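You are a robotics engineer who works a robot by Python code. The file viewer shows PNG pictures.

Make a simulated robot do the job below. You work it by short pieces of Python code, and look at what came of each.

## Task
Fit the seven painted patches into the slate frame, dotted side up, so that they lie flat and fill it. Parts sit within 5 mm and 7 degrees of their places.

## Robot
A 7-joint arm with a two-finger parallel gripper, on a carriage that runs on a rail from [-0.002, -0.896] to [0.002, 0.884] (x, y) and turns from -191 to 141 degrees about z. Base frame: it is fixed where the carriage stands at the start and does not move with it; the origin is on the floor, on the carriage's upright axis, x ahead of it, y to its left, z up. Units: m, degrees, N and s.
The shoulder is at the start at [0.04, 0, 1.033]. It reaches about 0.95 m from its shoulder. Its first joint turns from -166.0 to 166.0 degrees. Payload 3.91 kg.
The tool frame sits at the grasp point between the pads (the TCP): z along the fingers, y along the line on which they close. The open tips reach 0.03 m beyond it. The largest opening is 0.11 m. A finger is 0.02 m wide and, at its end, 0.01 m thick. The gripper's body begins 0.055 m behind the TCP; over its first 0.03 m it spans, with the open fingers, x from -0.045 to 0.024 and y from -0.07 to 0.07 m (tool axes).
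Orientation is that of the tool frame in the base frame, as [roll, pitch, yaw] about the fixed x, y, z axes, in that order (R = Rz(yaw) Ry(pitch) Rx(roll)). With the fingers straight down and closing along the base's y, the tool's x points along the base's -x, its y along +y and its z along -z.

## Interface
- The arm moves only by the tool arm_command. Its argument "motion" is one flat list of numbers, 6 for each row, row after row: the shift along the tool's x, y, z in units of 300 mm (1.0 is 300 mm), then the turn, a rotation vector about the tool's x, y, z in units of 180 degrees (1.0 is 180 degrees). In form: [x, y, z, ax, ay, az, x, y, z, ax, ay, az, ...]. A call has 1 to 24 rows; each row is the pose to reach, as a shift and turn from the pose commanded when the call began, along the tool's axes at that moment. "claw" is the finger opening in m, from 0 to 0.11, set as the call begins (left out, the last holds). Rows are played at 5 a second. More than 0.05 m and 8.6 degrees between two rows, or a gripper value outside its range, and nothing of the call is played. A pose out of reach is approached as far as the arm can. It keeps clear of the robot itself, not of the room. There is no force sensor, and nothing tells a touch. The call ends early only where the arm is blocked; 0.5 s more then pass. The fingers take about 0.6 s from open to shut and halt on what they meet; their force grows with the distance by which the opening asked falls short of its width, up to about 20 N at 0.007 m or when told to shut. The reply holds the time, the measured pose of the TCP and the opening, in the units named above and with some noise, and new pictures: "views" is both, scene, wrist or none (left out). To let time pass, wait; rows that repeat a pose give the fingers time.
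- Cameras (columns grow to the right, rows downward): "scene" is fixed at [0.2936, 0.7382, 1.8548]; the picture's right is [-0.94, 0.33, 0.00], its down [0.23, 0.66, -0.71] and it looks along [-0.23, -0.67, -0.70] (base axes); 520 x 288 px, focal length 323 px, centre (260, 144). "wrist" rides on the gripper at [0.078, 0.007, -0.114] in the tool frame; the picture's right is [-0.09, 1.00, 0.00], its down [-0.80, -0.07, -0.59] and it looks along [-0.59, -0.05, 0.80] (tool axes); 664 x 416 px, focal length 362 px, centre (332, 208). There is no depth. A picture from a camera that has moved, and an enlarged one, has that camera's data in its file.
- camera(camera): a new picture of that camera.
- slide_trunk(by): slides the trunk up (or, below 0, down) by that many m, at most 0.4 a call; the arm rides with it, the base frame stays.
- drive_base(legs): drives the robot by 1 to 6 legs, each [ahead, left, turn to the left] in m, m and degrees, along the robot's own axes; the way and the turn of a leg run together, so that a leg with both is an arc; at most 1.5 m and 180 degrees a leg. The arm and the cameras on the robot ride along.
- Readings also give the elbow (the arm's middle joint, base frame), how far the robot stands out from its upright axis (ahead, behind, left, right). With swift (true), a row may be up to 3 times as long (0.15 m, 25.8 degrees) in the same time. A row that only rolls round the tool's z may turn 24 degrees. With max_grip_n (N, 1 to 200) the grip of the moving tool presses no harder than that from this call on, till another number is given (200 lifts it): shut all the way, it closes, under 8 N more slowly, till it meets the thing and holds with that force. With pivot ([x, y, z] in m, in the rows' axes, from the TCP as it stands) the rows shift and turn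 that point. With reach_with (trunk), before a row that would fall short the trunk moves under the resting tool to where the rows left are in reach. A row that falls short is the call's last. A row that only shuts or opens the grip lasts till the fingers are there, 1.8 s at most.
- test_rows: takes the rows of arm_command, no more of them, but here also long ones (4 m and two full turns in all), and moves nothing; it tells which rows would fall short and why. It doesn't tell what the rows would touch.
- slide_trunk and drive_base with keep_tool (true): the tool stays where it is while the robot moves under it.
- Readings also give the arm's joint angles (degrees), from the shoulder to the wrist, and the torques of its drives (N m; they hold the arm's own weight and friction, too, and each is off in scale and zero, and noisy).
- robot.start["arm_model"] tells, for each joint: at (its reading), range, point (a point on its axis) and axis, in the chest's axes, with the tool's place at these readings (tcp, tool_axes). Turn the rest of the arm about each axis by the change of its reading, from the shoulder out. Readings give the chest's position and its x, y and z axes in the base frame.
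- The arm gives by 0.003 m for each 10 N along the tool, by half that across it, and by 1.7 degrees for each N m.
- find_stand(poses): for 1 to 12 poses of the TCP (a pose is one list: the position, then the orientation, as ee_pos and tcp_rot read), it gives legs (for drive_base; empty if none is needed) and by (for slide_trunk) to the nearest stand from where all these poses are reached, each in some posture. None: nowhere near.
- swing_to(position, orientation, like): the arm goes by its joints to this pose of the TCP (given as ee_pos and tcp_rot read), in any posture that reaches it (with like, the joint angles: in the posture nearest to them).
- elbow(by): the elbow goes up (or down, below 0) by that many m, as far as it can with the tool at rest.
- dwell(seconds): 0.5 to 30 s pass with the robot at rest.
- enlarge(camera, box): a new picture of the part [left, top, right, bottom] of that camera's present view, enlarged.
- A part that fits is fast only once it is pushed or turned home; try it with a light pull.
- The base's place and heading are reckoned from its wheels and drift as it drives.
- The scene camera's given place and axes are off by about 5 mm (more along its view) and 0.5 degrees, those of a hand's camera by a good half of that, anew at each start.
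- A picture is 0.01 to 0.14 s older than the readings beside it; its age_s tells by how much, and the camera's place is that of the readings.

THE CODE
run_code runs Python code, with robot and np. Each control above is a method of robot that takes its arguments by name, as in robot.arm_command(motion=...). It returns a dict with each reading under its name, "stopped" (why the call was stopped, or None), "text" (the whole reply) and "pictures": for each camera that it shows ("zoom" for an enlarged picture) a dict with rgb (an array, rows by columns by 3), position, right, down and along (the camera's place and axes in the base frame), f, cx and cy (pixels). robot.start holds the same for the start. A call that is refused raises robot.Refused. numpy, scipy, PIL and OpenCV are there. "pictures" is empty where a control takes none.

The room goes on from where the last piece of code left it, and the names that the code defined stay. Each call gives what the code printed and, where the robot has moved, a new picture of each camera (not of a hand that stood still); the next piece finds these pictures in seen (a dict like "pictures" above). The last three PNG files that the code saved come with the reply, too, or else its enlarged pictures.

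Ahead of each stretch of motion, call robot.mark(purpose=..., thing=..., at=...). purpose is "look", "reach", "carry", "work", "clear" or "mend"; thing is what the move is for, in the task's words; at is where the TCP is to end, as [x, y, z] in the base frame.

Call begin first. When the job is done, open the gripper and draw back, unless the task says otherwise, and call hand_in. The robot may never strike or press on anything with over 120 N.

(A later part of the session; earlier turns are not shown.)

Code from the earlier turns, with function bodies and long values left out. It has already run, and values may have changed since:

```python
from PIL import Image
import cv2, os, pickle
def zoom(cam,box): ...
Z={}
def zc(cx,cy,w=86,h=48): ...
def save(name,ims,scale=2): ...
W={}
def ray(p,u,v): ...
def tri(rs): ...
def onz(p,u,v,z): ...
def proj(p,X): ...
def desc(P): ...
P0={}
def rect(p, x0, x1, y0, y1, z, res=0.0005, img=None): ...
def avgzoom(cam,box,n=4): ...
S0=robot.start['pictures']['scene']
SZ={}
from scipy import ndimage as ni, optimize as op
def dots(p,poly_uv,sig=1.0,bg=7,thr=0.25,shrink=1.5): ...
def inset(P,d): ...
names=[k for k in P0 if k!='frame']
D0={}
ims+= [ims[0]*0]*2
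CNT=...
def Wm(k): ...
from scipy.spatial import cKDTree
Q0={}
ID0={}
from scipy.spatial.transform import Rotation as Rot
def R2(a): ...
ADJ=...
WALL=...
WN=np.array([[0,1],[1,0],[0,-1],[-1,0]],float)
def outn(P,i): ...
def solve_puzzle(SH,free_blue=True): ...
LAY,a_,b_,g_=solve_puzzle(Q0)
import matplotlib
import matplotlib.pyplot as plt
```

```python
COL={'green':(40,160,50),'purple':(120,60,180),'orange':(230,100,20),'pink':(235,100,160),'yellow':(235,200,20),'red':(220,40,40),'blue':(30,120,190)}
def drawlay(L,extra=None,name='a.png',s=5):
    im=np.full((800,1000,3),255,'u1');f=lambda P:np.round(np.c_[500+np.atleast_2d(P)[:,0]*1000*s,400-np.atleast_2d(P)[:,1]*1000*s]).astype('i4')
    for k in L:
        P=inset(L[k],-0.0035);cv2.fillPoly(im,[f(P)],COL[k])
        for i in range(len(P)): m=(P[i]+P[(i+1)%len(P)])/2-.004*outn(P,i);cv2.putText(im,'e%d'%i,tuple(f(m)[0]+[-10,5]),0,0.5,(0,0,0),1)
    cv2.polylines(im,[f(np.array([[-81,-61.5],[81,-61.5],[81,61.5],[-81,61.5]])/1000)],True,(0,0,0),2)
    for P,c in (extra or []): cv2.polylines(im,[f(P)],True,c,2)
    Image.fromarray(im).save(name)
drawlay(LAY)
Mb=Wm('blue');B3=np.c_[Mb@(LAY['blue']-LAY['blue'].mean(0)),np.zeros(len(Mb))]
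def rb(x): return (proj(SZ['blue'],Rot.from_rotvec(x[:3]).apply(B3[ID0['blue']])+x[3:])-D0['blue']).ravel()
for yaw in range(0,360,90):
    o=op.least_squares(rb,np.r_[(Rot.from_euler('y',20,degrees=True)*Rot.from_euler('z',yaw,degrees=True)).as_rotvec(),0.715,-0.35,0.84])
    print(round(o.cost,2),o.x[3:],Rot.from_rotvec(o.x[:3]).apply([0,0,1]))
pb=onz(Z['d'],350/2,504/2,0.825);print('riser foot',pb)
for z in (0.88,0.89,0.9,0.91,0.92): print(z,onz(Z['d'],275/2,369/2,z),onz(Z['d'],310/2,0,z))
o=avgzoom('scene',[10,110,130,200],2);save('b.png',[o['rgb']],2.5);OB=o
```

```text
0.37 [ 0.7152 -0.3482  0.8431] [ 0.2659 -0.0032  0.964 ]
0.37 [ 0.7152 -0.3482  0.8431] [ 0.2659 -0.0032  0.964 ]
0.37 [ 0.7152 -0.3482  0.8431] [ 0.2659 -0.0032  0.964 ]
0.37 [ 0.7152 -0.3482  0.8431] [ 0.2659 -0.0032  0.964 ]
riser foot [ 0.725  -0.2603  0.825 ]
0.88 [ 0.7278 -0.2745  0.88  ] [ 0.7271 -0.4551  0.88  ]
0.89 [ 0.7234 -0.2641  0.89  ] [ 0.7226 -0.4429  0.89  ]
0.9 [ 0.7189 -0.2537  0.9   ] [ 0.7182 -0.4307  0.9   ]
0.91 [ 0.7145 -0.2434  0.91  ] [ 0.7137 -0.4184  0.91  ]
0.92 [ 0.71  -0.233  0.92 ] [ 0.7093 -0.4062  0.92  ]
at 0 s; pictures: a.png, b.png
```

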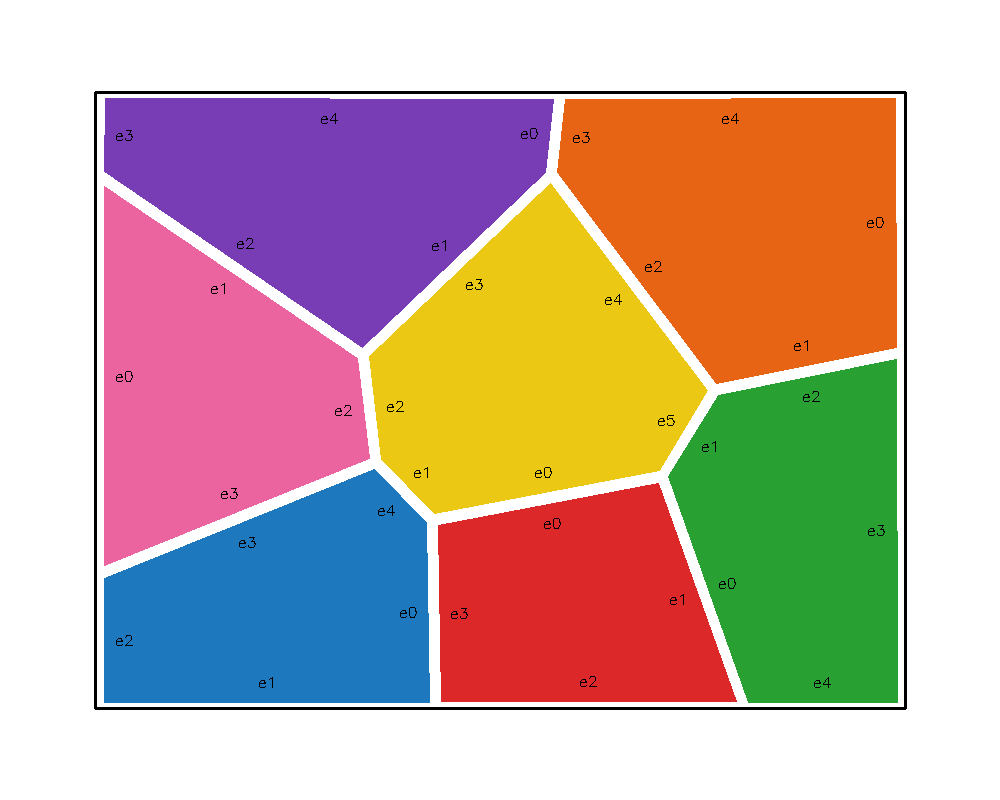

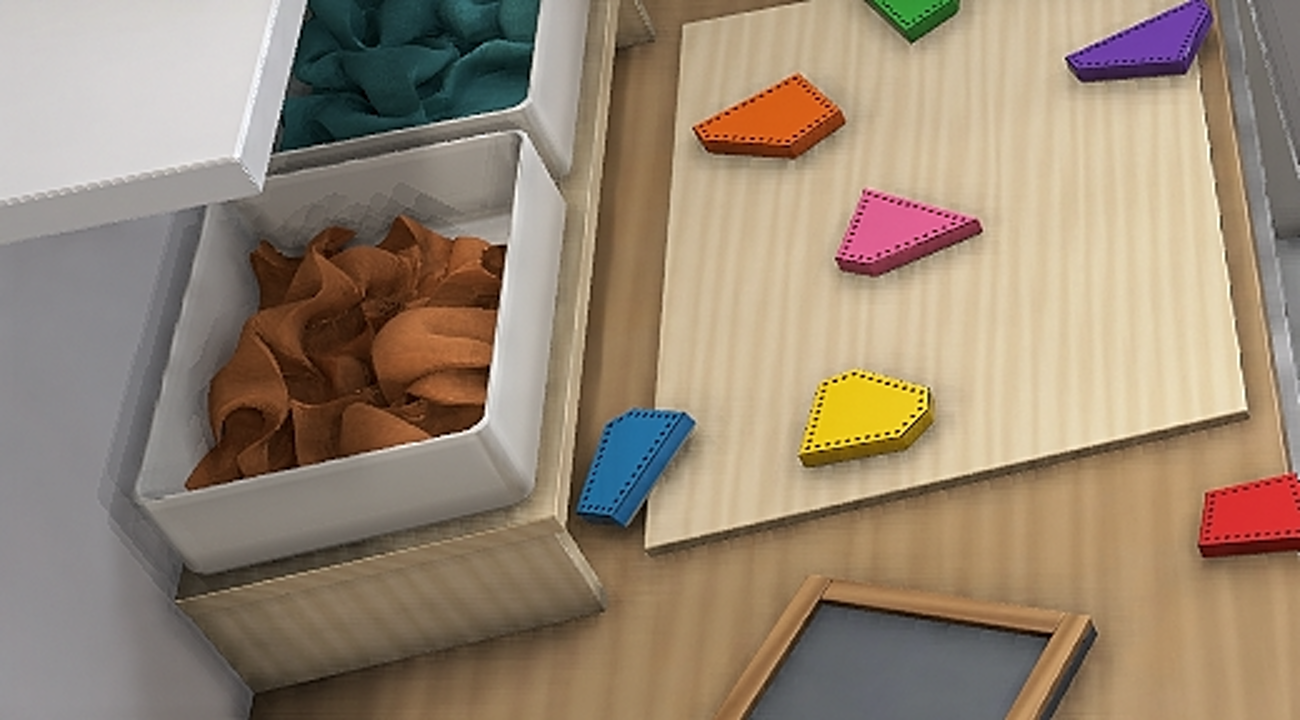

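```python
G=avgzoom('scene',[155,52,241,102],2);save('a.png',[G['rgb']],2.5)
F1=avgzoom('wrist',[110,140,270,240],2);F2=avgzoom('wrist',[420,115,580,215],2)
save('b.png',[F1['rgb'],F2['rgb']],1.4)
print('bin',onz(OB,525/2.5,495/2.5,0.89))
for z in (0.95,0.96,0.97,0.98,0.99): print(z,onz(OB,484/2.5,425/2.5,z),onz(OB,522/2.5,132/2.5,z))
for z in (1.2,1.25,1.3,1.35,1.4): print('shelf',z,onz(OB,238/2.5,155/2.5,z))
print(onz(OB,252/2.5,693/2.5,0.825))
```

```text
bin [ 0.7389 -0.285   0.89  ]
0.95 [ 0.7325 -0.2742  0.95  ] [ 0.7309 -0.4925  0.95  ]
0.96 [ 0.7277 -0.2631  0.96  ] [ 0.726  -0.4789  0.96  ]
0.97 [ 0.7228 -0.2519  0.97  ] [ 0.7212 -0.4653  0.97  ]
0.98 [ 0.718  -0.2407  0.98  ] [ 0.7164 -0.4517  0.98  ]
0.99 [ 0.7131 -0.2295  0.99  ] [ 0.7115 -0.4381  0.99  ]
shelf 1.2 [ 0.7102 -0.1736  1.2   ]
shelf 1.25 [ 0.6783 -0.104   1.25  ]
shelf 1.3 [ 0.6465 -0.0344  1.3   ]
shelf 1.35 [0.6147 0.0352 1.35  ]
shelf 1.4 [0.5829 0.1049 1.4   ]
[ 0.885  -0.2613  0.825 ]
at 0 s; pictures: a.png, b.png
```

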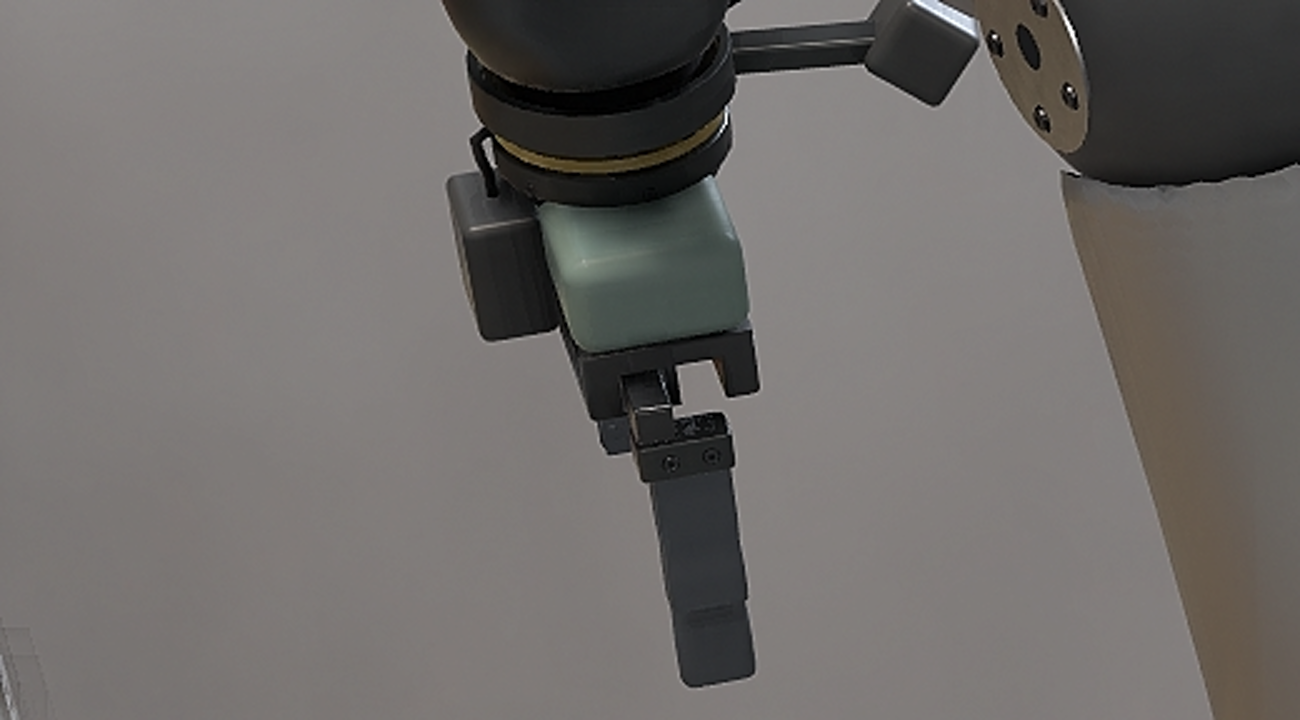

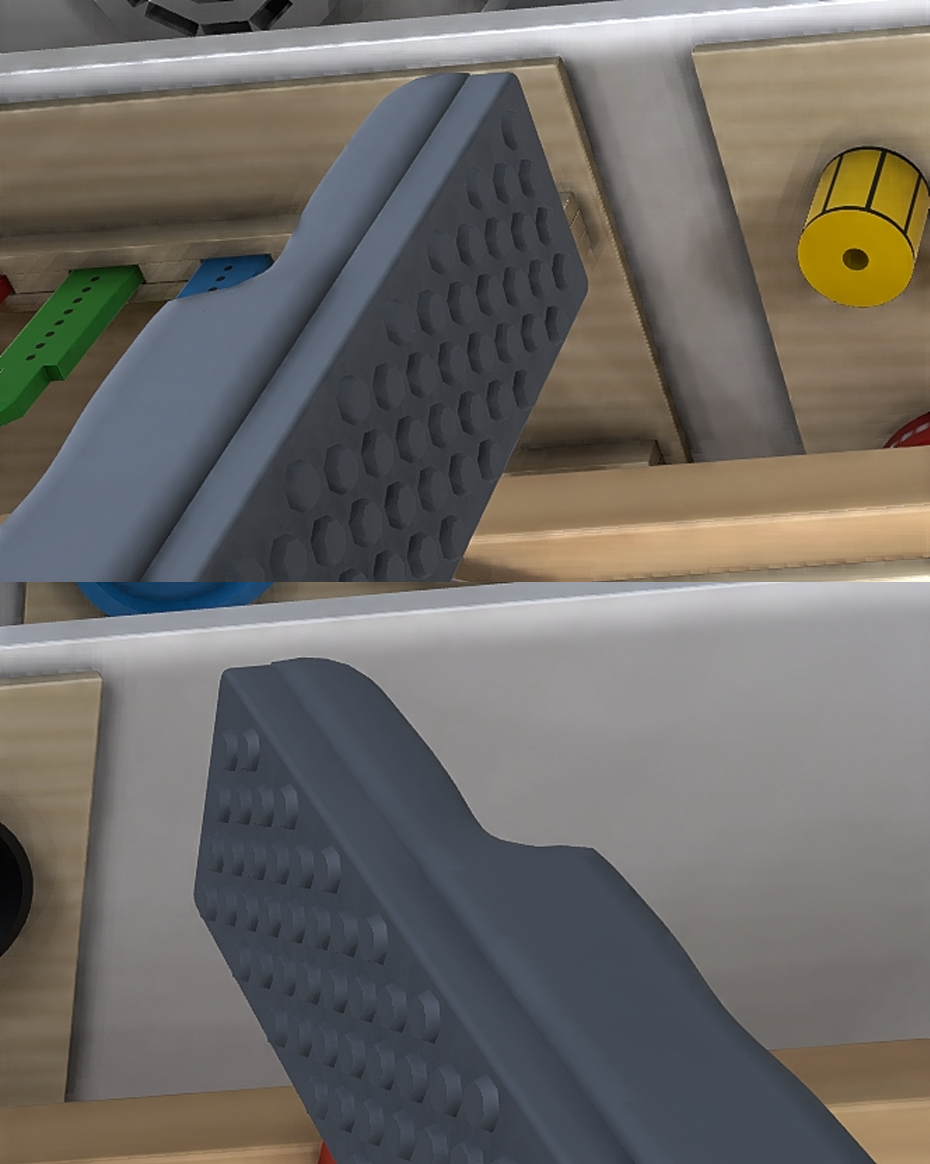

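```python
Fc=P0['frame'][:,:2];fc=Fc.mean(0)
e=(Fc[0]-Fc[3])+(Fc[1]-Fc[2]);fa=np.arctan2(e[1],e[0]);print('frame',fc,np.degrees(fa))
def fit2(A,B):
    ca,cb=A.mean(0),B.mean(0);H=(A-ca).T@(B-cb);a=np.arctan2(H[0,1]-H[1,0],H[0,0]+H[1,1]);return a,cb-R2(a)@ca
def cen(P):
    x,y=P.T;x1,y1=np.roll(x,-1),np.roll(y,-1);c=x*y1-x1*y;return np.array([((x+x1)*c).sum(),((y+y1)*c).sum()])/(3*c.sum())
Q0['blue']=(Rot.from_rotvec(op.least_squares(rb,np.r_[(Rot.from_euler('y',20,degrees=True)).as_rotvec(),0.715,-0.35,0.84]).x[:3]).apply(np.c_[LAY['blue']-LAY['blue'].mean(0),np.zeros(5)])+[0.7152,-0.3482,0])[:,:2]
wrap=lambda a:(a+180)%360-180
for k in names:
    T=LAY[k]@R2(fa).T+fc;a,t=fit2(Q0[k],T)
    print(k,'from',cen(Q0[k]),'to',cen(T),'turn',round(np.degrees(a),1))
    for i in range(len(T)):
        n=outn(Q0[k],i);psi=wrap(np.degrees(np.arctan2(n[1],n[0]))-90)
        P=inset(Q0[k],-0.0035);w=np.ptp(P@n)
        print('   e%d w %.1f  psi %.0f->%.0f | %.0f->%.0f'%(i,w*1000,psi,wrap(psi+np.degrees(a)),wrap(psi+180),wrap(psi+180+np.degrees(a))))
rs=[robot.camera(camera='wrist') for i in range(8)]
print(rs[0].keys())
for r in rs: print(r.get('ee_pos'),r.get('tcp_rot'),r.get('gripper_width'),r['pictures']['wrist']['position'],r['pictures']['wrist']['along'])
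```

```text
frame [ 0.6056 -0.1186] -119.72295874549653
green from [ 0.5654 -0.7018] to [ 0.5528 -0.1575] turn -145.9
   e0 w 50.7  psi 136->-10 | -44->170
   e1 w 62.5  psi 85->-61 | -95->119
   e2 w 67.3  psi 38->-108 | -142->72
   e3 w 45.5  psi -64->150 | 116->-30
   e4 w 68.7  psi -154->60 | 26->-120
purple from [ 0.4272 -0.6036] to [ 0.6589 -0.1106] turn 38.6
   e0 w 89.2  psi 106->144 | -74->-36
   e1 w 71.6  psi 65->104 | -115->-76
   e2 w 62.4  psi -13->26 | 167->-154
   e3 w 89.6  psi -69->-30 | 111->150
   e4 w 49.7  psi -158->-120 | 22->60
orange from [ 0.6439 -0.6054] to [ 0.6121 -0.1795] turn 32.2
   e0 w 67.6  psi 118->150 | -62->-30
   e1 w 61.9  psi 40->72 | -140->-108
   e2 w 62.9  psi -25->7 | 155->-173
   e3 w 70.9  psi -68->-36 | 112->144
   e4 w 57.0  psi -152->-120 | 28->60
pink from [ 0.5791 -0.4817] to [ 0.6357 -0.0692] turn -171.1
   e0 w 53.1  psi 141->-30 | -39->150
   e1 w 62.8  psi 17->-154 | -163->26
   e2 w 55.4  psi -32->157 | 148->-23
   e3 w 70.4  psi -107->82 | 73->-98
yellow from [ 0.5969 -0.3398] to [ 0.6073 -0.1262] turn -71.2
   e0 w 60.4  psi 142->71 | -38->-109
   e1 w 62.9  psi 86->15 | -94->-165
   e2 w 66.3  psi 48->-23 | -132->157
   e3 w 56.4  psi -5->-76 | 175->104
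   e4 w 60.3  psi -101->-173 | 79->7
   e5 w 61.3  psi -170->119 | 10->-61
red from [ 0.4094 -0.2056] to [ 0.5627 -0.1109] turn 73.2
   e0 w 45.9  psi 178->-109 | -2->71
   e1 w 55.5  psi 97->170 | -83->-10
   e2 w 43.7  psi -13->60 | 167->-120
   e3 w 58.9  psi -102->-29 | 78->151
blue from [ 0.714 -0.346] to [ 0.5913 -0.06  ] turn 5.0
   e0 w 64.3  psi 145->150 | -35->-30
   e1 w 45.5  psi 56->61 | -124->-119
   e2 w 64.2  psi -36->-31 | 144->149
   e3 w 45.8  psi -103->-98 | 77->82
   e4 w 71.1  psi -170->-165 | 10->15
dict_keys(['stopped', 'text', 'taken', 'pictures'])
None None None [ 0.099  -0.3949  1.2037] [ 0.5923 -0.0539 -0.8039]
None None None [ 0.099  -0.3949  1.2037] [ 0.5923 -0.0539 -0.8039]
None None None [ 0.099  -0.3949  1.2037] [ 0.5923 -0.0539 -0.8039]
None None None [ 0.099  -0.3949  1.2037] [ 0.5923 -0.0539 -0.8039]
None None None [ 0.099  -0.3949  1.2037] [ 0.5923 -0.0539 -0.8039]
None None None [ 0.099  -0.3949  1.2037] [ 0.5923 -0.0539 -0.8039]
None None None [ 0.099  -0.3949  1.2037] [ 0.5923 -0.0539 -0.8039]
None None None [ 0.099  -0.3949  1.2037] [ 0.5923 -0.0539 -0.8039]
at 0 s; pictures: none, as the robot has not moved
```

```python
def Rdown(psi): return Rot.from_euler('z',psi,degrees=True)*Rot.from_matrix(np.diag([-1.,1,-1]))
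def pose6(p,R): return list(map(float,np.r_[p,R.as_euler('xyz',degrees=True)]))
poses=[pose6([0.565,-0.70,0.87],Rdown(38)),pose6([0.553,-0.157,0.87],Rdown(-108)),pose6([0.644,-0.605,0.87],Rdown(-62)),pose6([0.612,-0.18,0.87],Rdown(-30)),
pose6([0.659,-0.11,0.87],Rdown(60)),pose6([0.579,-0.48,0.87],Rdown(141)),pose6([0.636,-0.069,0.87],Rdown(-30)),pose6([0.41,-0.205,0.86],Rdown(-13))]
print(robot.find_stand(poses=poses)['text'])
o=avgzoom('scene',[62,40,158,120],2);save('a.png',[o['rgb']],2.5);OP=o
A=Z['a']
print('pot base',onz(A,230/2,158/2,0.825),onz(A,350/2,95/2,0.825),'plugs',onz(A,540/2,122/2,0.828),onz(A,672/2,97/2,0.828))
```

```text
legs: [[-0.0005, -0.3017, 0.0]]
by: 0.0
pot base [ 0.6643 -0.7842  0.825 ] [ 0.6156 -0.8139  0.825 ] plugs [ 0.5375 -0.7622  0.828 ] [ 0.4827 -0.7617  0.828 ]
at 0 s; pictures: scene, wrist, a.png
```

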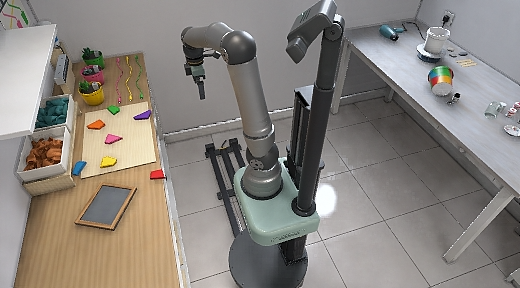

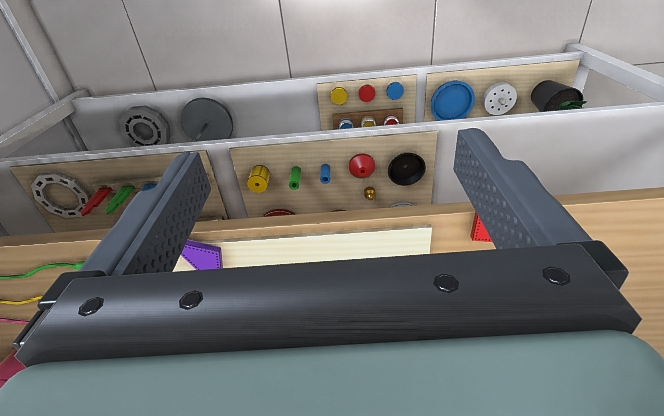

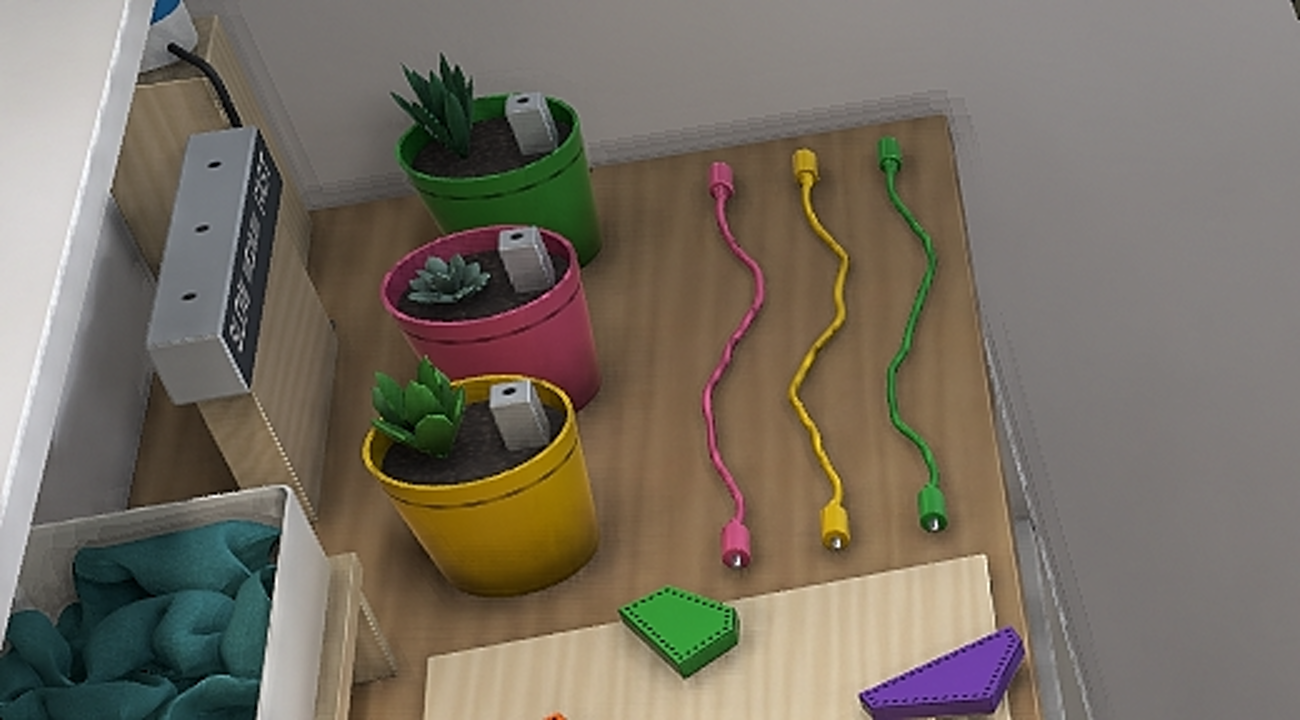

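```python
LOG=[]
def rec(r,tag):
    LOG.append(dict(tag=tag,**{k:v for k,v in r.items() if k not in('pictures','text')},cam={k:{a:b for a,b in p.items() if a!='rgb'} for k,p in r['pictures'].items()}))
rec(robot.start,'start')
robot.mark(purpose='reach',thing='green patch',at=[0.176,-0.743,1.089])
r=robot.drive_base(legs=[[0,-0.34,0]]);rec(r,'drive');print(r['text'])
w=robot.camera(camera='wrist')['pictures']['wrist'];print({a:b for a,b in w.items() if a!='rgb'})
print({a:b for a,b in r['pictures']['scene'].items() if a!='rgb'})
```

```text
t: 2.1
ee_pos: [0.1759, -0.7498, 1.0889]
tcp_rot: [179.9, 0.0, 179.9]
gripper_width: 0.11
joint angles: [39.8, 7.8, -34.4, 107.2, 4.8, 66.4, -75.8]
joint torques: [-0.93, -11.16, 0.09, -7.66, -0.05, -0.07, 0.12]
elbow: [0.0887, -0.419, 1.409]
trunk travel left (down, up): [-0.478, 0.112]
robot x, y, heading: [0.0002, -0.3446, 0.0]
stands out: [0.225, 0.209, 1.441, 0.759]
chest position: [0.0006, -0.3478, 1.0325]
chest axes: [[1.0, -0.0016, 0.0], [0.0016, 1.0, 0.0009], [0.0, -0.0009, 1.0]]
{'position': array([ 0.0974, -0.7425,  1.2029]), 'right': array([0.0885, 0.9961, 0.002 ]), 'down': array([ 0.8011, -0.0724,  0.5941]), 'along': array([ 0.592 , -0.051 , -0.8044]), 'f': 361.8, 'cx': 332.0, 'cy': 208.0, 'age_s': 0.048}
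{'position': array([0.2936, 0.7382, 1.8548]), 'right': array([-0.9439,  0.3303,  0.    ]), 'down': array([ 0.2326,  0.6646, -0.7101]), 'along': array([-0.2346, -0.6703, -0.7041]), 'f': 323.1, 'cx': 260.0, 'cy': 144.0, 'age_s': 0.046}
at 2 s; pictures: scene, wrist
```

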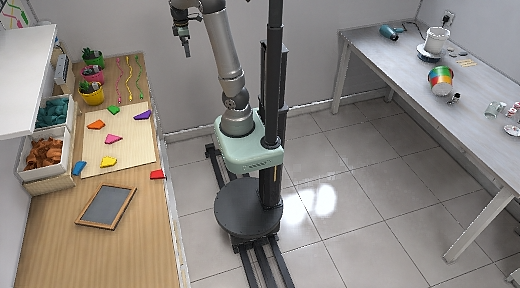

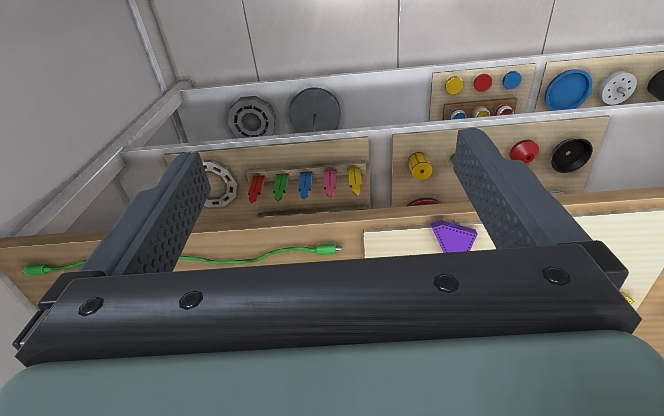

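```python
# shapes in layout coords about their centroid
SH={k:LAY[k]-cen(LAY[k]) for k in names}; LC={k:cen(LAY[k]) for k in names}
DOT={k:np.c_[Wm(k)@SH[k],np.zeros(sum(CNT[k]))] for k in names}
def T4(R,p):
    T=np.eye(4);T[:3,:3]=R.as_matrix() if isinstance(R,Rot) else R;T[:3,3]=p;return T
def ap(T,X): return np.atleast_2d(X)@T[:3,:3].T+T[:3,3]
inv=np.linalg.inv
def camT(p):
    M=np.c_[p['right'],p['down'],p['along']];return T4(Rot.from_matrix(M),p['position'])
def pj(Tc,p,X):
    Y=ap(inv(Tc),X);return np.c_[p['cx']+p['f']*Y[:,0]/Y[:,2],p['cy']+p['f']*Y[:,1]/Y[:,2]]
def bp(Tc,p,uv,Tpl):
    T=inv(Tpl)@Tc;d=np.c_[(uv[:,0]-p['cx'])/p['f'],(uv[:,1]-p['cy'])/p['f'],np.ones(len(uv))]@T[:3,:3].T
    return T[:3,3]+d*(-T[2,3]/d[:,2])[:,None]
def dT(x): return T4(Rot.from_rotvec(x[:3]),x[3:6])
PP={}
for k in names:
    a,t=fit2(SH[k],Q0[k]);PP[k]=T4(Rot.from_euler('z',a),[*t,P0[k][0,2]])
ob=op.least_squares(rb,np.r_[(Rot.from_euler('y',20,degrees=True)).as_rotvec(),0.715,-0.35,0.84]).x
PP['blue']=dT(ob)@T4(np.eye(3),[*(cen(LAY['blue'])-LAY['blue'].mean(0)),0])
HUE={'green':61,'purple':134,'orange':11,'pink':168,'yellow':25,'red':0,'blue':102}
def finddots(p,k,dpx):
    rgb=cv2.GaussianBlur(p['rgb'],(0,0),max(0.6,dpx/12));h=cv2.cvtColor(rgb,cv2.COLOR_RGB2HSV).astype(int)
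    dh=np.abs((h[...,0]-HUE[k]+90)%180-90)
    col=(dh<(7 if k in('orange','red','yellow','pink') else 13))&(h[...,1]>(60 if k=='pink' else 110))&(h[...,2]>60)
    v=rgb.max(2).astype('f4');n=int(dpx*1.8)|1
    b=cv2.morphologyEx(v,cv2.MORPH_CLOSE,cv2.getStructuringElement(cv2.MORPH_ELLIPSE,(n,n)))
    d=1-v/np.maximum(b,1);lab,nl=ni.label(d>0.33);out=[]
    for i,sl in enumerate(ni.find_objects(lab)):
        y0,y1,x0,x1=sl[0].start-3,sl[0].stop+3,sl[1].start-3,sl[1].stop+3
        if y0<0 or x0<0 or y1>v.shape[0] or x1>v.shape[1]: continue
        m=lab[y0:y1,x0:x1]==i+1;A=m.sum()
        if A<0.2*dpx**2 or A>1.8*dpx**2: continue
        ring=ni.binary_dilation(m,iterations=3)&~ni.binary_dilation(m,iterations=2)
        if col[y0:y1,x0:x1][ring].mean()<0.85: continue
        w=np.clip(d[y0:y1,x0:x1]-0.15,0,None)*ni.binary_dilation(m,iterations=1);yy,xx=np.mgrid[y0:y1,x0:x1]+0.5
        c=np.array([(w*xx).sum(),(w*yy).sum()])/w.sum()
        ev=np.linalg.eigvalsh(np.cov(np.c_[xx[m],yy[m]].T))
        if ev[1]>7*ev[0]: continue
        out.append(c)
    return np.array(out).reshape(-1,2)
def match(X,M,rad=0.014,ang=6):
    tr=cKDTree(M);best=(-1,None)
    c=X.mean(0)
    for a in np.radians(np.arange(-ang,ang+.1,1.5)):
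      for s in (0.97,1,1.03):
        Y=(X-c)@R2(a).T*s+c
        for i in range(0,len(X),max(1,len(X)//4)):
            for j in tr.query_ball_point(Y[i],rad):
                d,_=tr.query(Y+M[j]-Y[i]);sc=np.exp(-(d/0.0009)**2).sum()
                if sc>best[0]: best=(sc,Y+M[j]-Y[i])
    if best[1] is None: return np.zeros(len(X),bool),None,0
    Y=best[1]
    for th in (0.0015,0.001,0.0007):
        d,j=tr.query(Y);ok=d<th
        if ok.sum()<5: return np.zeros(len(X),bool),None,0
        H=np.linalg.lstsq(np.c_[X[ok],np.ones(ok.sum())],M[j[ok]],rcond=None)[0];Y=np.c_[X,np.ones(len(X))]@H
    d,j=tr.query(Y);ok=d<0.0005
    return ok,j,np.sqrt((d[ok]**2).mean())
DW=np.eye(4);DS=np.eye(4)   # camera corrections
def wpic(): return robot.camera(camera='wrist')['pictures']['wrist']
def boxfor(uv,m=12,Wd=664,Hd=416):
    lo=np.maximum(uv.min(0)-m,0);hi=np.minimum(uv.max(0)+m,[Wd,Hd])
    if (hi-lo<10).any(): return None
    c=(lo+hi)/2;w=min(max(hi[0]-lo[0],(hi[1]-lo[1])*Wd/Hd,Wd/6),Wd);h=w*Hd/Wd
    x0=np.clip(c[0]-w/2,0,Wd-w);y0=np.clip(c[1]-h/2,0,Hd-h)
    return [int(x0),int(y0),min(Wd,int(x0+w)+1),min(Hd,int(y0+h)+1)]
def see(k,w,Tp=None,Tc=None,pic=None,rad=0.014,ang=6):
    Tp=PP[k] if Tp is None else Tp;Tc=camT(w)@DW if Tc is None else Tc
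    X=ap(Tp,DOT[k]);Y=ap(inv(Tc),X)
    if Y[:,2].min()<0.03: return None
    if pic is None:
        uv=pj(Tc,w,X)
        if uv[:,1].min()>285: return None
        b=boxfor(uv,m=0.012*362/Y[:,2].mean())
        if b is None: return None
        pic=zoom('wrist',b)
    dpx=0.0021*pic['f']/Y[:,2].mean()
    d=finddots(pic,k,dpx)
    if len(d)<6: return None
    ok,j,e=match(bp(Tc,pic,d,Tp)[:,:2],DOT[k][:,:2],rad,ang)
    if ok.sum()<6: return None
    return dict(k=k,pic=pic,uv=d[ok],id=j[ok],n=len(d),e=e)
VIEWS=[]
def addview(tag,ks,w=None,pics={},extra={}):
    w=w or wpic();V=dict(tag=tag,T=camT(w),w=w,obs=[],**extra)
    for k in ks:
        o=see(k,w,pic=pics.get(k))
        if o: o['state']=STATE[k];V['obs'].append(o);print(tag,k,len(o['uv']),'of',o['n'],'err mm',round(o['e']*1000,3))
    VIEWS.append(V);return V
STATE={k:0 for k in names}
V=addview('start',['purple','red'],robot.start['pictures']['wrist'],{'purple':W['p'],'red':W['r']})
V=addview('drive',['purple'])
def showobs(obs,name='a.png'):
    ims=[]
    for o in obs:
        im=o['pic']['rgb'].copy()
        for q,j in zip(o['uv'],o['id']): cv2.putText(im,str(j),tuple(q.astype(int)),0,0.4,(255,255,255),1)
        ims.append(im)
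    if len(ims)%2: ims.append(ims[0]*0)
    Image.fromarray(np.vstack([np.hstack(ims[i:i+2]) for i in range(0,len(ims),2)])).save(name)
showobs(VIEWS[0]['obs']+VIEWS[1]['obs'])
```

```text
start purple 7 of 20 err mm 0.022
start red 10 of 10 err mm 0.024
drive purple 24 of 24 err mm 0.046
at 2 s; pictures: a.png
```

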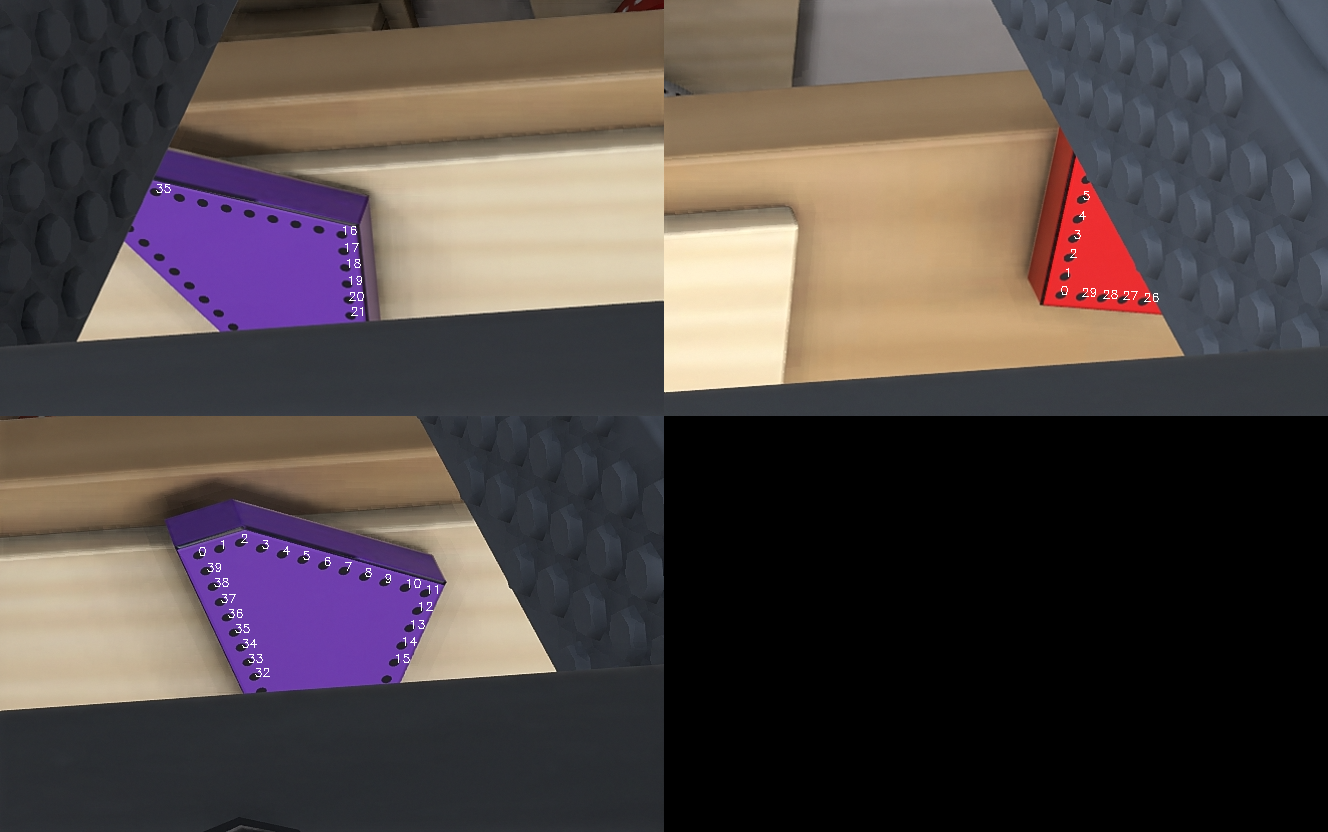

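```python
VIEWS[0]['obs'][0]=dict(see('purple',VIEWS[0]['w'],pic=W['p'],rad=0.03),state=0);print(VIEWS[0]['obs'][0]['id'])
from scipy.interpolate import CubicSpline, PchipInterpolator
CMD=T4(Rdown(0),[0.1762,-0.7498,1.0890])
def rows_of(Ts,base):
    out=[]
    for T in Ts:
        D=inv(base)@T;out+=list(D[:3,3]/0.3)+list(Rot.from_matrix(D[:3,:3]).as_rotvec()/np.pi)
    return [float(v) for v in out]
def path(way,v=0.040,wmax=7.5,nmin=3,ease=True,start=None):
    """smooth path through the poses of way; v m and wmax deg per row at the fastest"""
    Ts=[CMD if start is None else start]+list(way)
    P=np.array([T[:3,3] for T in Ts]);Rs=[Rot.from_matrix(T[:3,:3]) for T in Ts]
    dr=[(Rs[i+1]*Rs[i].inv()).as_rotvec() for i in range(len(Ts)-1)]
    c=[max(np.linalg.norm(P[i+1]-P[i])/v,np.degrees(np.linalg.norm(dr[i]))/wmax,1e-3) for i in range(len(dr))]
    s=np.r_[0,np.cumsum(c)];f=PchipInterpolator(s,P) if len(s)>2 else (lambda u:P[0]+(P[1]-P[0])*u/s[-1])
    def at(u):
        i=min(np.searchsorted(s,u,side='right')-1,len(dr)-1);return T4(Rot.from_rotvec(dr[i]*(u-s[i])/c[i])*Rs[i],f(u))
    n=max(nmin,int(np.ceil(s[-1]))+(2 if ease else 0))
    while True:
        k=np.arange(n)+0.5;sp=np.minimum(1,np.minimum(k/1.7,(n-k)/2.6)) if ease else np.ones(n)
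        u=np.cumsum(sp)/sp.sum()*s[-1];out=[at(min(x,s[-1])) for x in u]
        al=[Ts[0]]+out;dd=[inv(a)@b for a,b in zip(al,al[1:])]
        if max(np.linalg.norm(d[:3,3]) for d in dd)<min(0.049,v*1.25) and max(np.degrees(Rot.from_matrix(d[:3,:3]).magnitude()) for d in dd)<8.5: return out
        n+=1
def play(Ts,claw=None,tag='',**kw):
    global CMD
    for i in range(0,len(Ts),24):
        part=Ts[i:i+24];a=dict(motion=rows_of(part,CMD),**kw)
        if claw is not None and i==0: a['claw']=float(claw)
        r=robot.arm_command(**a);CMD=part[-1].copy();rec(r,tag);LOG[-1]['cmd']=CMD.copy()
        if r['stopped']: print('STOPPED',r['text']);break
    e=(Rot.from_euler('xyz',r['tcp_rot'],degrees=True)*Rot.from_matrix(CMD[:3,:3]).inv()).as_rotvec()
    print(tag,'t',r['t'],'rows',len(Ts),'ee',r['ee_pos'],'err mm',((np.array(r['ee_pos'])-CMD[:3,3])*1000).round(1),'deg',np.degrees(e).round(2),'w',r['gripper_width'],'\n  q',r['joint angles'],'elbow',r['elbow'],'chest z',r['chest position'][2])
    return r
def TD(x,y,z,psi): return T4(Rdown(psi),[x,y,z])
print(robot.test_rows(motion=rows_of([TD(0.44,-0.72,1.04,24),TD(0.57,-0.705,0.93,38),TD(0.57,-0.705,0.868,38),TD(0.56,-0.43,0.95,-35),TD(0.553,-0.157,0.87,-108)],CMD))['text'])
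robot.mark(purpose='reach',thing='green patch',at=[0.572,-0.706,0.87])
r=play(path([TD(0.45,-0.72,1.03,25)]),claw=0.09,tag='g1')
```

```text
[ 3  4  5  6  7  8  9 10 11 37 12 36 13 35 14 34 33 15 32 16]
every row is in reach
g1 t 4.6 rows 10 ee [0.4511, -0.7196, 1.0295] err mm [ 1.1  0.4 -0.5] deg [ 0.09  0.04 -0.1 ] w 0.09 
  q [28.5, 29.1, -19.3, 86.4, 10.1, 66.2, -74.7] elbow [0.2251, -0.4638, 1.3481] chest z 1.0327
at 5 s; pictures: scene, wrist
```

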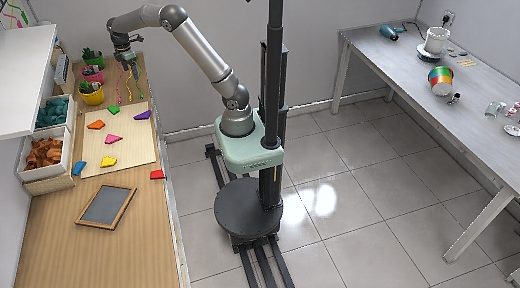

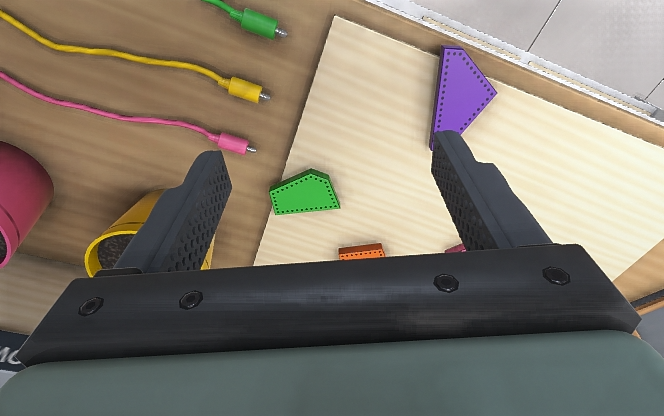

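```python
_see=see
def see(k,w,**kw):
    kw.setdefault('rad',RAD);return _see(k,w,**kw)
RAD=0.03
V=addview('g1',['green','purple'],extra=dict(cmd=CMD.copy()))
def toolT(r): return T4(Rot.from_euler('xyz',r['tcp_rot'],degrees=True),r['ee_pos'])
Ms=[inv(toolT(l))@v['T'] for l,v in zip(LOG,VIEWS)]
for M in Ms+[inv(CMD)@V['T']]: print(M[:3,3],np.degrees(Rot.from_matrix(M[:3,:3]).as_rotvec()))
MN=T4(Rot.from_matrix([M[:3,:3] for M in Ms]).mean(),[0.078,0.007,-0.114])
FP=[(0.11,-1,F1),(0.11,1,F2)]
def fpics(wd):
    for s in(-1,1):
        uv=pj(MN,V['w'],np.array([[x,s*(wd/2+y),z] for x in(-.01,.01) for y in(0,.01) for z in(0.03,0.0)]))
        FP.append((wd,s,avgzoom('wrist',boxfor(uv,8),2)))
fpics(0.09)
def fover(Mc):
    ims=[]
    for wd,s,p in FP[-4:]:
        im=cv2.resize(p['rgb'],None,fx=1,fy=1);y=s*wd/2
        X=np.array([[-.01,y,-.02],[-.01,y,.03],[.01,y,.03],[.01,y,-.02],[.01,y,.03],[.01,y+s*.01,.03]])
        cv2.polylines(im,[np.round((pj(Mc,p,X)-.5)*16).astype('i4')],False,(255,0,0),1,cv2.LINE_AA,4);ims.append(im)
    Image.fromarray(np.vstack([np.hstack(ims[:2]),np.hstack(ims[2:])])).save('b.png')
fover(MN);showobs(V['obs'])
```

```text
g1 green 34 of 34 err mm 0.035
g1 purple 31 of 31 err mm 0.046
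[ 0.0773  0.0083 -0.1144] [-27.545  -30.2379  91.5163]
[ 0.0785  0.0074 -0.114 ] [-27.6179 -30.1039  91.4386]
[ 0.0783  0.0079 -0.115 ] [-27.6053 -30.2142  91.2424]
[ 0.0772  0.0077 -0.1145] [-27.661  -30.1684  91.371 ]
at 5 s; pictures: b.png, a.png
```

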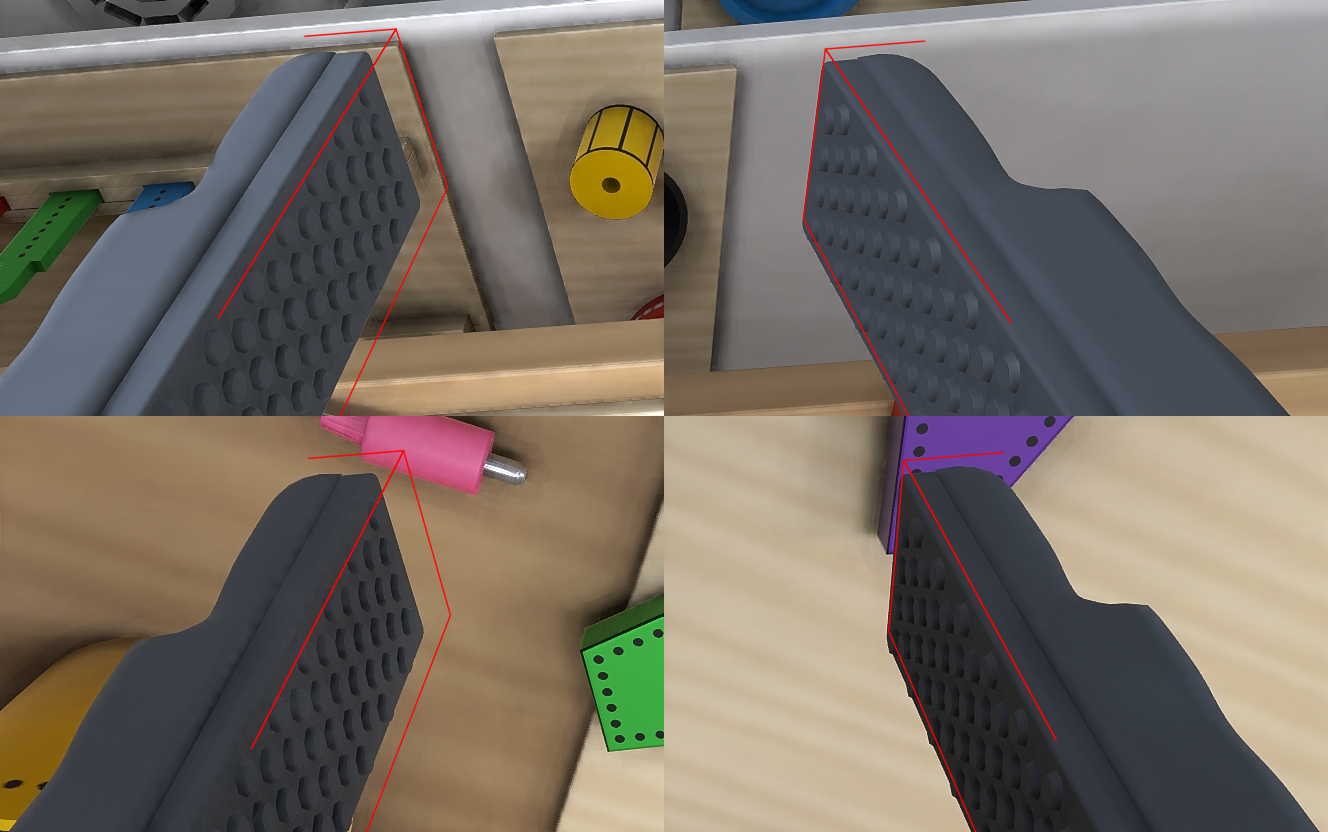

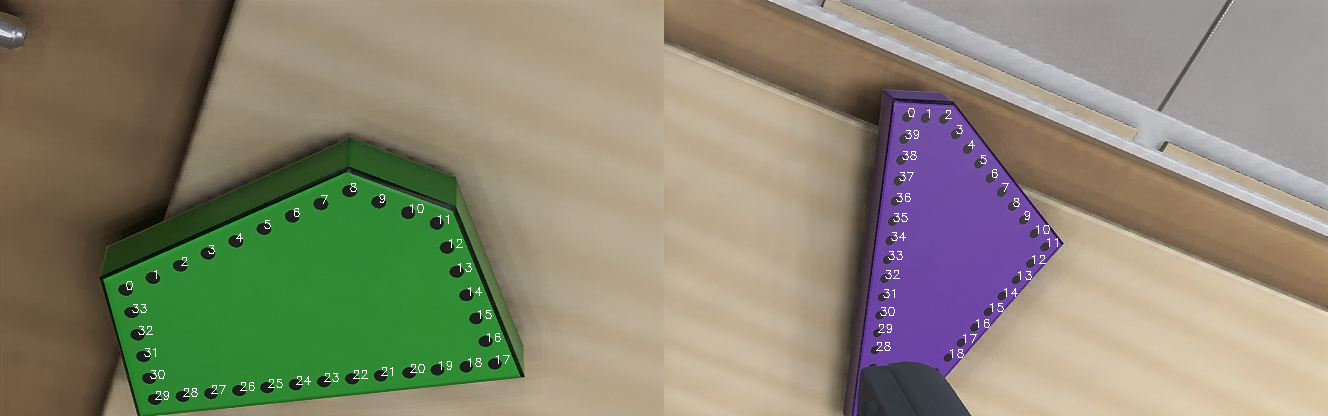

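```python
clicks=[((366,52),(421,208)),((159,62),(139,226)),((378,58),(424,216)),((240,57),(224,224))]
def r0(x):
    return np.concatenate([(pj(MN@dT(x),p,np.array([[.0097,s*(wd/2+.0005),.0297],[-.0097,s*(wd/2+.0005),.0297]]))-np.array(c)).ravel() for (wd,s,p),c in zip(FP,clicks)]+[x[:3]/0.005,x[3:]/0.003])
o=op.least_squares(r0,np.zeros(6));print(np.degrees(o.x[:3]),o.x[3:]*1000,o.fun.round(1));DW=dT(o.x)
def edgepts(p,A,B,n=12,hw=6,sig=1.0,mode='abs'):
    """strongest colour step across the picture line A-B"""
    im=ni.gaussian_filter(p['rgb'].astype('f4'),(sig,sig,0));t=(B-A)/np.linalg.norm(B-A);nn=np.array([-t[1],t[0]]);out=[]
    ss=np.arange(-hw,hw+.01,.25)
    for f in np.linspace(0,1,n):
        c=A+(B-A)*f;pts=c+ss[:,None]*nn
        if (pts<3).any() or (pts>np.array(im.shape[1::-1])-3).any(): continue
        pr=sum(np.stack([ni.map_coordinates(im[...,ch],[pts[:,1]+d*t[1]-.5,pts[:,0]+d*t[0]-.5],order=1) for ch in range(3)],1) for d in(-1.5,0,1.5))/3
        g=np.linalg.norm(np.gradient(ni.gaussian_filter1d(pr,2,axis=0),axis=0),axis=1);i=g.argmax()
        if 1<i<len(ss)-2 and g[i]>0.8: out.append(c+nn*(ss[i]+.25*.5*(g[i-1]-g[i+1])/(g[i-1]-2*g[i]+g[i+1])))
    return np.array(out).reshape(-1,2)
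def flines(wd,s,e=0.0003,r=0.0008):
    y=s*(wd/2+e+r)
    return [np.array([[-.008,y,.03-r],[.008,y,.03-r]]),np.array([[-.01+r,y,.028],[-.01+r,y,.002]]),np.array([[.01-r,y+s*.0005,.03-r],[.01-r,y+s*.0025,.03-r]])]
FE=[]
def addfe(wd,s,p):
    for li,L in enumerate(flines(wd,s,0.0005,0.0002)):
        A,B=pj(MN@DW,p,L);E=edgepts(p,A,B,n=[12,12,5][li],hw=5)
        if len(E)>2: FE.append((wd,s,li,p,E))
for f in FP: addfe(*f)
SHP={k:SH[k].copy() for k in names}
POSE={(k,0):dict(T=PP[k].copy(),plane={'red':'red','blue':None}.get(k,'board')) for k in names}
ZPL={'board':0.843,'red':0.837}
SOBS=[dict(k=k,state=0,pic=SZ[k],uv=D0[k],id=ID0[k]) for k in names]
WMS={k:Wm(k) for k in names}
FPAR=np.array([0.0003,0.0008])
def lg(T): return np.r_[Rot.from_matrix(T[:3,:3]).as_rotvec(),T[:3,3]]
EXTRA=[]   # further residual functions
def BA(verbose=True):
    global DW,DS,FPAR
    blocks={'DW':lg(DW),'DS':lg(DS),'F':FPAR.copy()}
    for i,V in enumerate(VIEWS): blocks['v',i]=V.get('d',np.zeros(6))
    for k in names: blocks['s',k]=SHP[k].ravel()
    for z in ZPL: blocks['z',z]=np.array([ZPL[z]])
    for key,P in POSE.items():
        blocks['p',key]=np.array([P['T'][0,3],P['T'][1,3],np.arctan2(P['T'][1,0],P['T'][0,0])]) if P['plane'] else lg(P['T'])
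    for b,v in XB.items(): blocks[b]=v
    facs=[]
    def pT(key,b): 
        P=POSE[key]
        if P['plane']:
            x=b['p',key];c,s=np.cos(x[2]),np.sin(x[2]);return np.array([[c,-s,0,x[0]],[s,c,0,x[1]],[0,0,1,b['z',P['plane']][0]],[0,0,0,1]])
        return dT(b['p',key])
    def pdeps(key): return [('p',key),('s',key[0])]+([('z',POSE[key]['plane'])] if POSE[key]['plane'] else [])
    def D3(o,b): return np.c_[WMS[o['k']][o['id']]@b['s',o['k']].reshape(-1,2),np.zeros(len(o['id']))]
    def vT(i,b):
        d=b['v',i];T=VIEWS[i]['T'];return T4(Rot.from_rotvec(d[:3]).as_matrix()@T[:3,:3],T[:3,3]+d[3:])@dT(b['DW'])
    for i,V in enumerate(VIEWS):
        sg=np.r_[[0.0018]*3,[0.0006]*3] if V['tag']!='start' else np.r_[[0.003]*3,[0.002,0.005,0.001]]
        facs.append(([('v',i)],lambda b,i=i,sg=sg:b['v',i]/sg))
        for o in V['obs']:
            key=(o['k'],o['state'])
            if o.get('hand'): f=lambda b,o=o,key=key:(pj(MN@dT(b['DW']),o['pic'],ap(pT(key,b),D3(o,b)))-o['uv']).ravel()/0.4
            else: f=lambda b,o=o,key=key,i=i:(pj(vT(i,b),o['pic'],ap(pT(key,b),D3(o,b)))-o['uv']).ravel()/0.3
            facs.append((['DW',('v',i)]+pdeps(key),f))
    for o in SOBS:
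        key=(o['k'],o['state']);Ts=camT(S0)
        facs.append((['DS']+pdeps(key),lambda b,o=o,key=key:(pj(Ts@dT(b['DS']),o['pic'],ap(pT(key,b),D3(o,b)))-o['uv']).ravel()/0.15))
    def ff(b):
        Mc=MN@dT(b['DW']);out=[]
        for wd,s,li,p,E in FE:
            A,B=pj(Mc,p,flines(wd,s,*b['F'])[li]);t=(B-A)/np.linalg.norm(B-A);nn=np.array([-t[1],t[0]])
            cen_=pj(Mc,p,np.array([[0,s*(wd/2+.004),.02]]))[0];nn=nn*np.sign((A-cen_)@nn)
            rp=b['F'][1]*p['f']/ap(inv(Mc),flines(wd,s)[li])[:,2].mean()
            out.append(((E-A)@nn-rp)/2.0)
        return np.concatenate(out)
    facs.append((['DW','F'],ff))
    facs.append((['DW'],lambda b:b['DW']/np.r_[[0.005]*3,[0.003]*3]))
    facs.append((['DS'],lambda b:b['DS']/np.r_[[0.009]*3,[0.007,0.007,0.012]]))
    facs.append((['F'],lambda b:(b['F']-[0.0003,0.0008])/0.0003))
    for k in names: facs.append(([('s',k)],lambda b,k=k:(b['s',k]-SH[k].ravel())/0.001))
    for fn in EXTRA: facs+=fn(vT,pT)
    keys=list(blocks);off=dict(zip(keys,np.r_[0,np.cumsum([len(blocks[k]) for k in keys])]));N=sum(len(v) for v in blocks.values())
    b={k:np.array(v,float) for k,v in blocks.items()}
    for it in range(7):
        H=np.eye(N)*1e-2;g=np.zeros(N);tot=0
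        for deps,f in facs:
            r=f(b);w=1/np.sqrt(1+(r/2.5)**2) if len(r)>12 else np.ones(len(r));J=[];ix=[]
            for d in deps:
                for j in range(len(b[d])):
                    b[d][j]+=1e-6;J.append((f(b)-r)/1e-6);b[d][j]-=1e-6;ix.append(off[d]+j)
            J=np.array(J).T*w[:,None];H[np.ix_(ix,ix)]+=J.T@J;g[ix]+=J.T@(r*w);tot+=((r*w)**2).sum()
        dx=-np.linalg.solve(H,g)
        for k in keys: b[k]+=dx[off[k]:off[k]+len(b[k])]
        if abs(dx).max()<3e-6: break
    sd=np.sqrt(np.diag(inv(H)));SD={k:sd[off[k]:off[k]+len(b[k])] for k in keys}
    DW=dT(b['DW']);DS=dT(b['DS']);FPAR=b['F']
    for i,V in enumerate(VIEWS): V['d']=b['v',i];V['Tc']=vT(i,b)
    for z in ZPL: ZPL[z]=b['z',z][0]
    for k in names: SHP[k]=b['s',k].reshape(-1,2);DOT[k]=np.c_[WMS[k]@SHP[k],np.zeros(len(WMS[k]))]
    for key in POSE: POSE[key]['T']=pT(key,b)
    for k in names:
        if (k,STATE[k]) in POSE: PP[k]=POSE[k,STATE[k]]['T']
    for x in XB: XB[x]=b[x]
    if verbose:
        u=np.r_[[180/np.pi]*3,[1000]*3]
        print('chi2',round(tot),'n',sum(len(f(b)) for _,f in facs),'it',it,'finger rms px',(ff(b)*2).std().round(2),'F',b['F']*1000)
        print('DW',(b['DW']*u).round(2),'+-',(SD['DW']*u).round(2));print('DS',(b['DS']*u).round(2))
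        print({z:(round(ZPL[z],4),round(SD['z',z][0]*1000,2)) for z in ZPL})
        for i,V in list(enumerate(VIEWS))[-5:]: print('  ',V['tag'],(V['d']*u).round(2))
        for x in XB: print(x,XB[x].round(4),'+-',(SD[x]*1000).round(2))
XB={}
BA()
for k in names: print(k,PP[k][:3,3],desc(SHP[k])[0].round(2),(desc(SHP[k])[0].sum()/desc(SH[k])[0].sum()).round(4))
```

```text
[-0.1081  0.4627  0.5811] [-0.118  -2.1614  2.6517] [ 1.4 -0.3  0.1 -1.6  1.7 -1.2  0.5  0.9 -1.9 -0.8  1.1  2.1 -2.2  0.3 -0.5  0.4 -0.4  1.6  2.  -0.  -0.7  0.9]
chi2 131 n 934 it 6 finger rms px 0.55 F [0.6179 0.7881]
DW [ 0.06  0.15  0.44  0.95 -1.59  1.43] +- [0.09 0.08 0.03 0.25 0.24 0.49]
DS [-0.09 -0.3  -0.55 -4.87 -0.62  0.16]
{'board': (np.float64(0.8386), np.float64(1.08)), 'red': (np.float64(0.8308), np.float64(1.13))}
   start [ 0.04  0.02  0.11 -0.35  1.14  0.08]
   drive [-0.02 -0.03  0.02  0.03 -0.07  0.37]
   g1 [-0.01  0.04 -0.07 -0.03  0.07 -0.41]
green [ 0.5826 -0.699   0.8386] [43.55 15.71 30.72 60.68 23.66] 0.9974
purple [ 0.4434 -0.6029  0.8386] [ 9.29 46.5  57.69  9.17 82.36] 0.9985
orange [ 0.6601 -0.6018  0.8386] [43.17 31.56 49.15 10.21 59.39] 0.9985
pink [ 0.5941 -0.4792  0.8386] [63.96 52.96 16.01 49.36] 0.999
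yellow [ 0.6105 -0.3373  0.8386] [42.27 12.13 17.75 44.43 45.54 14.68] 0.9995
red [ 0.4217 -0.2074  0.8308] [38.88 38.48 50.67 28.95] 1.0024
blue [ 0.7309 -0.3503  0.8312] [30.81 58.03 19.11 53.22 11.38] 1.0018
at 5 s; pictures: none, as the robot has not moved
```

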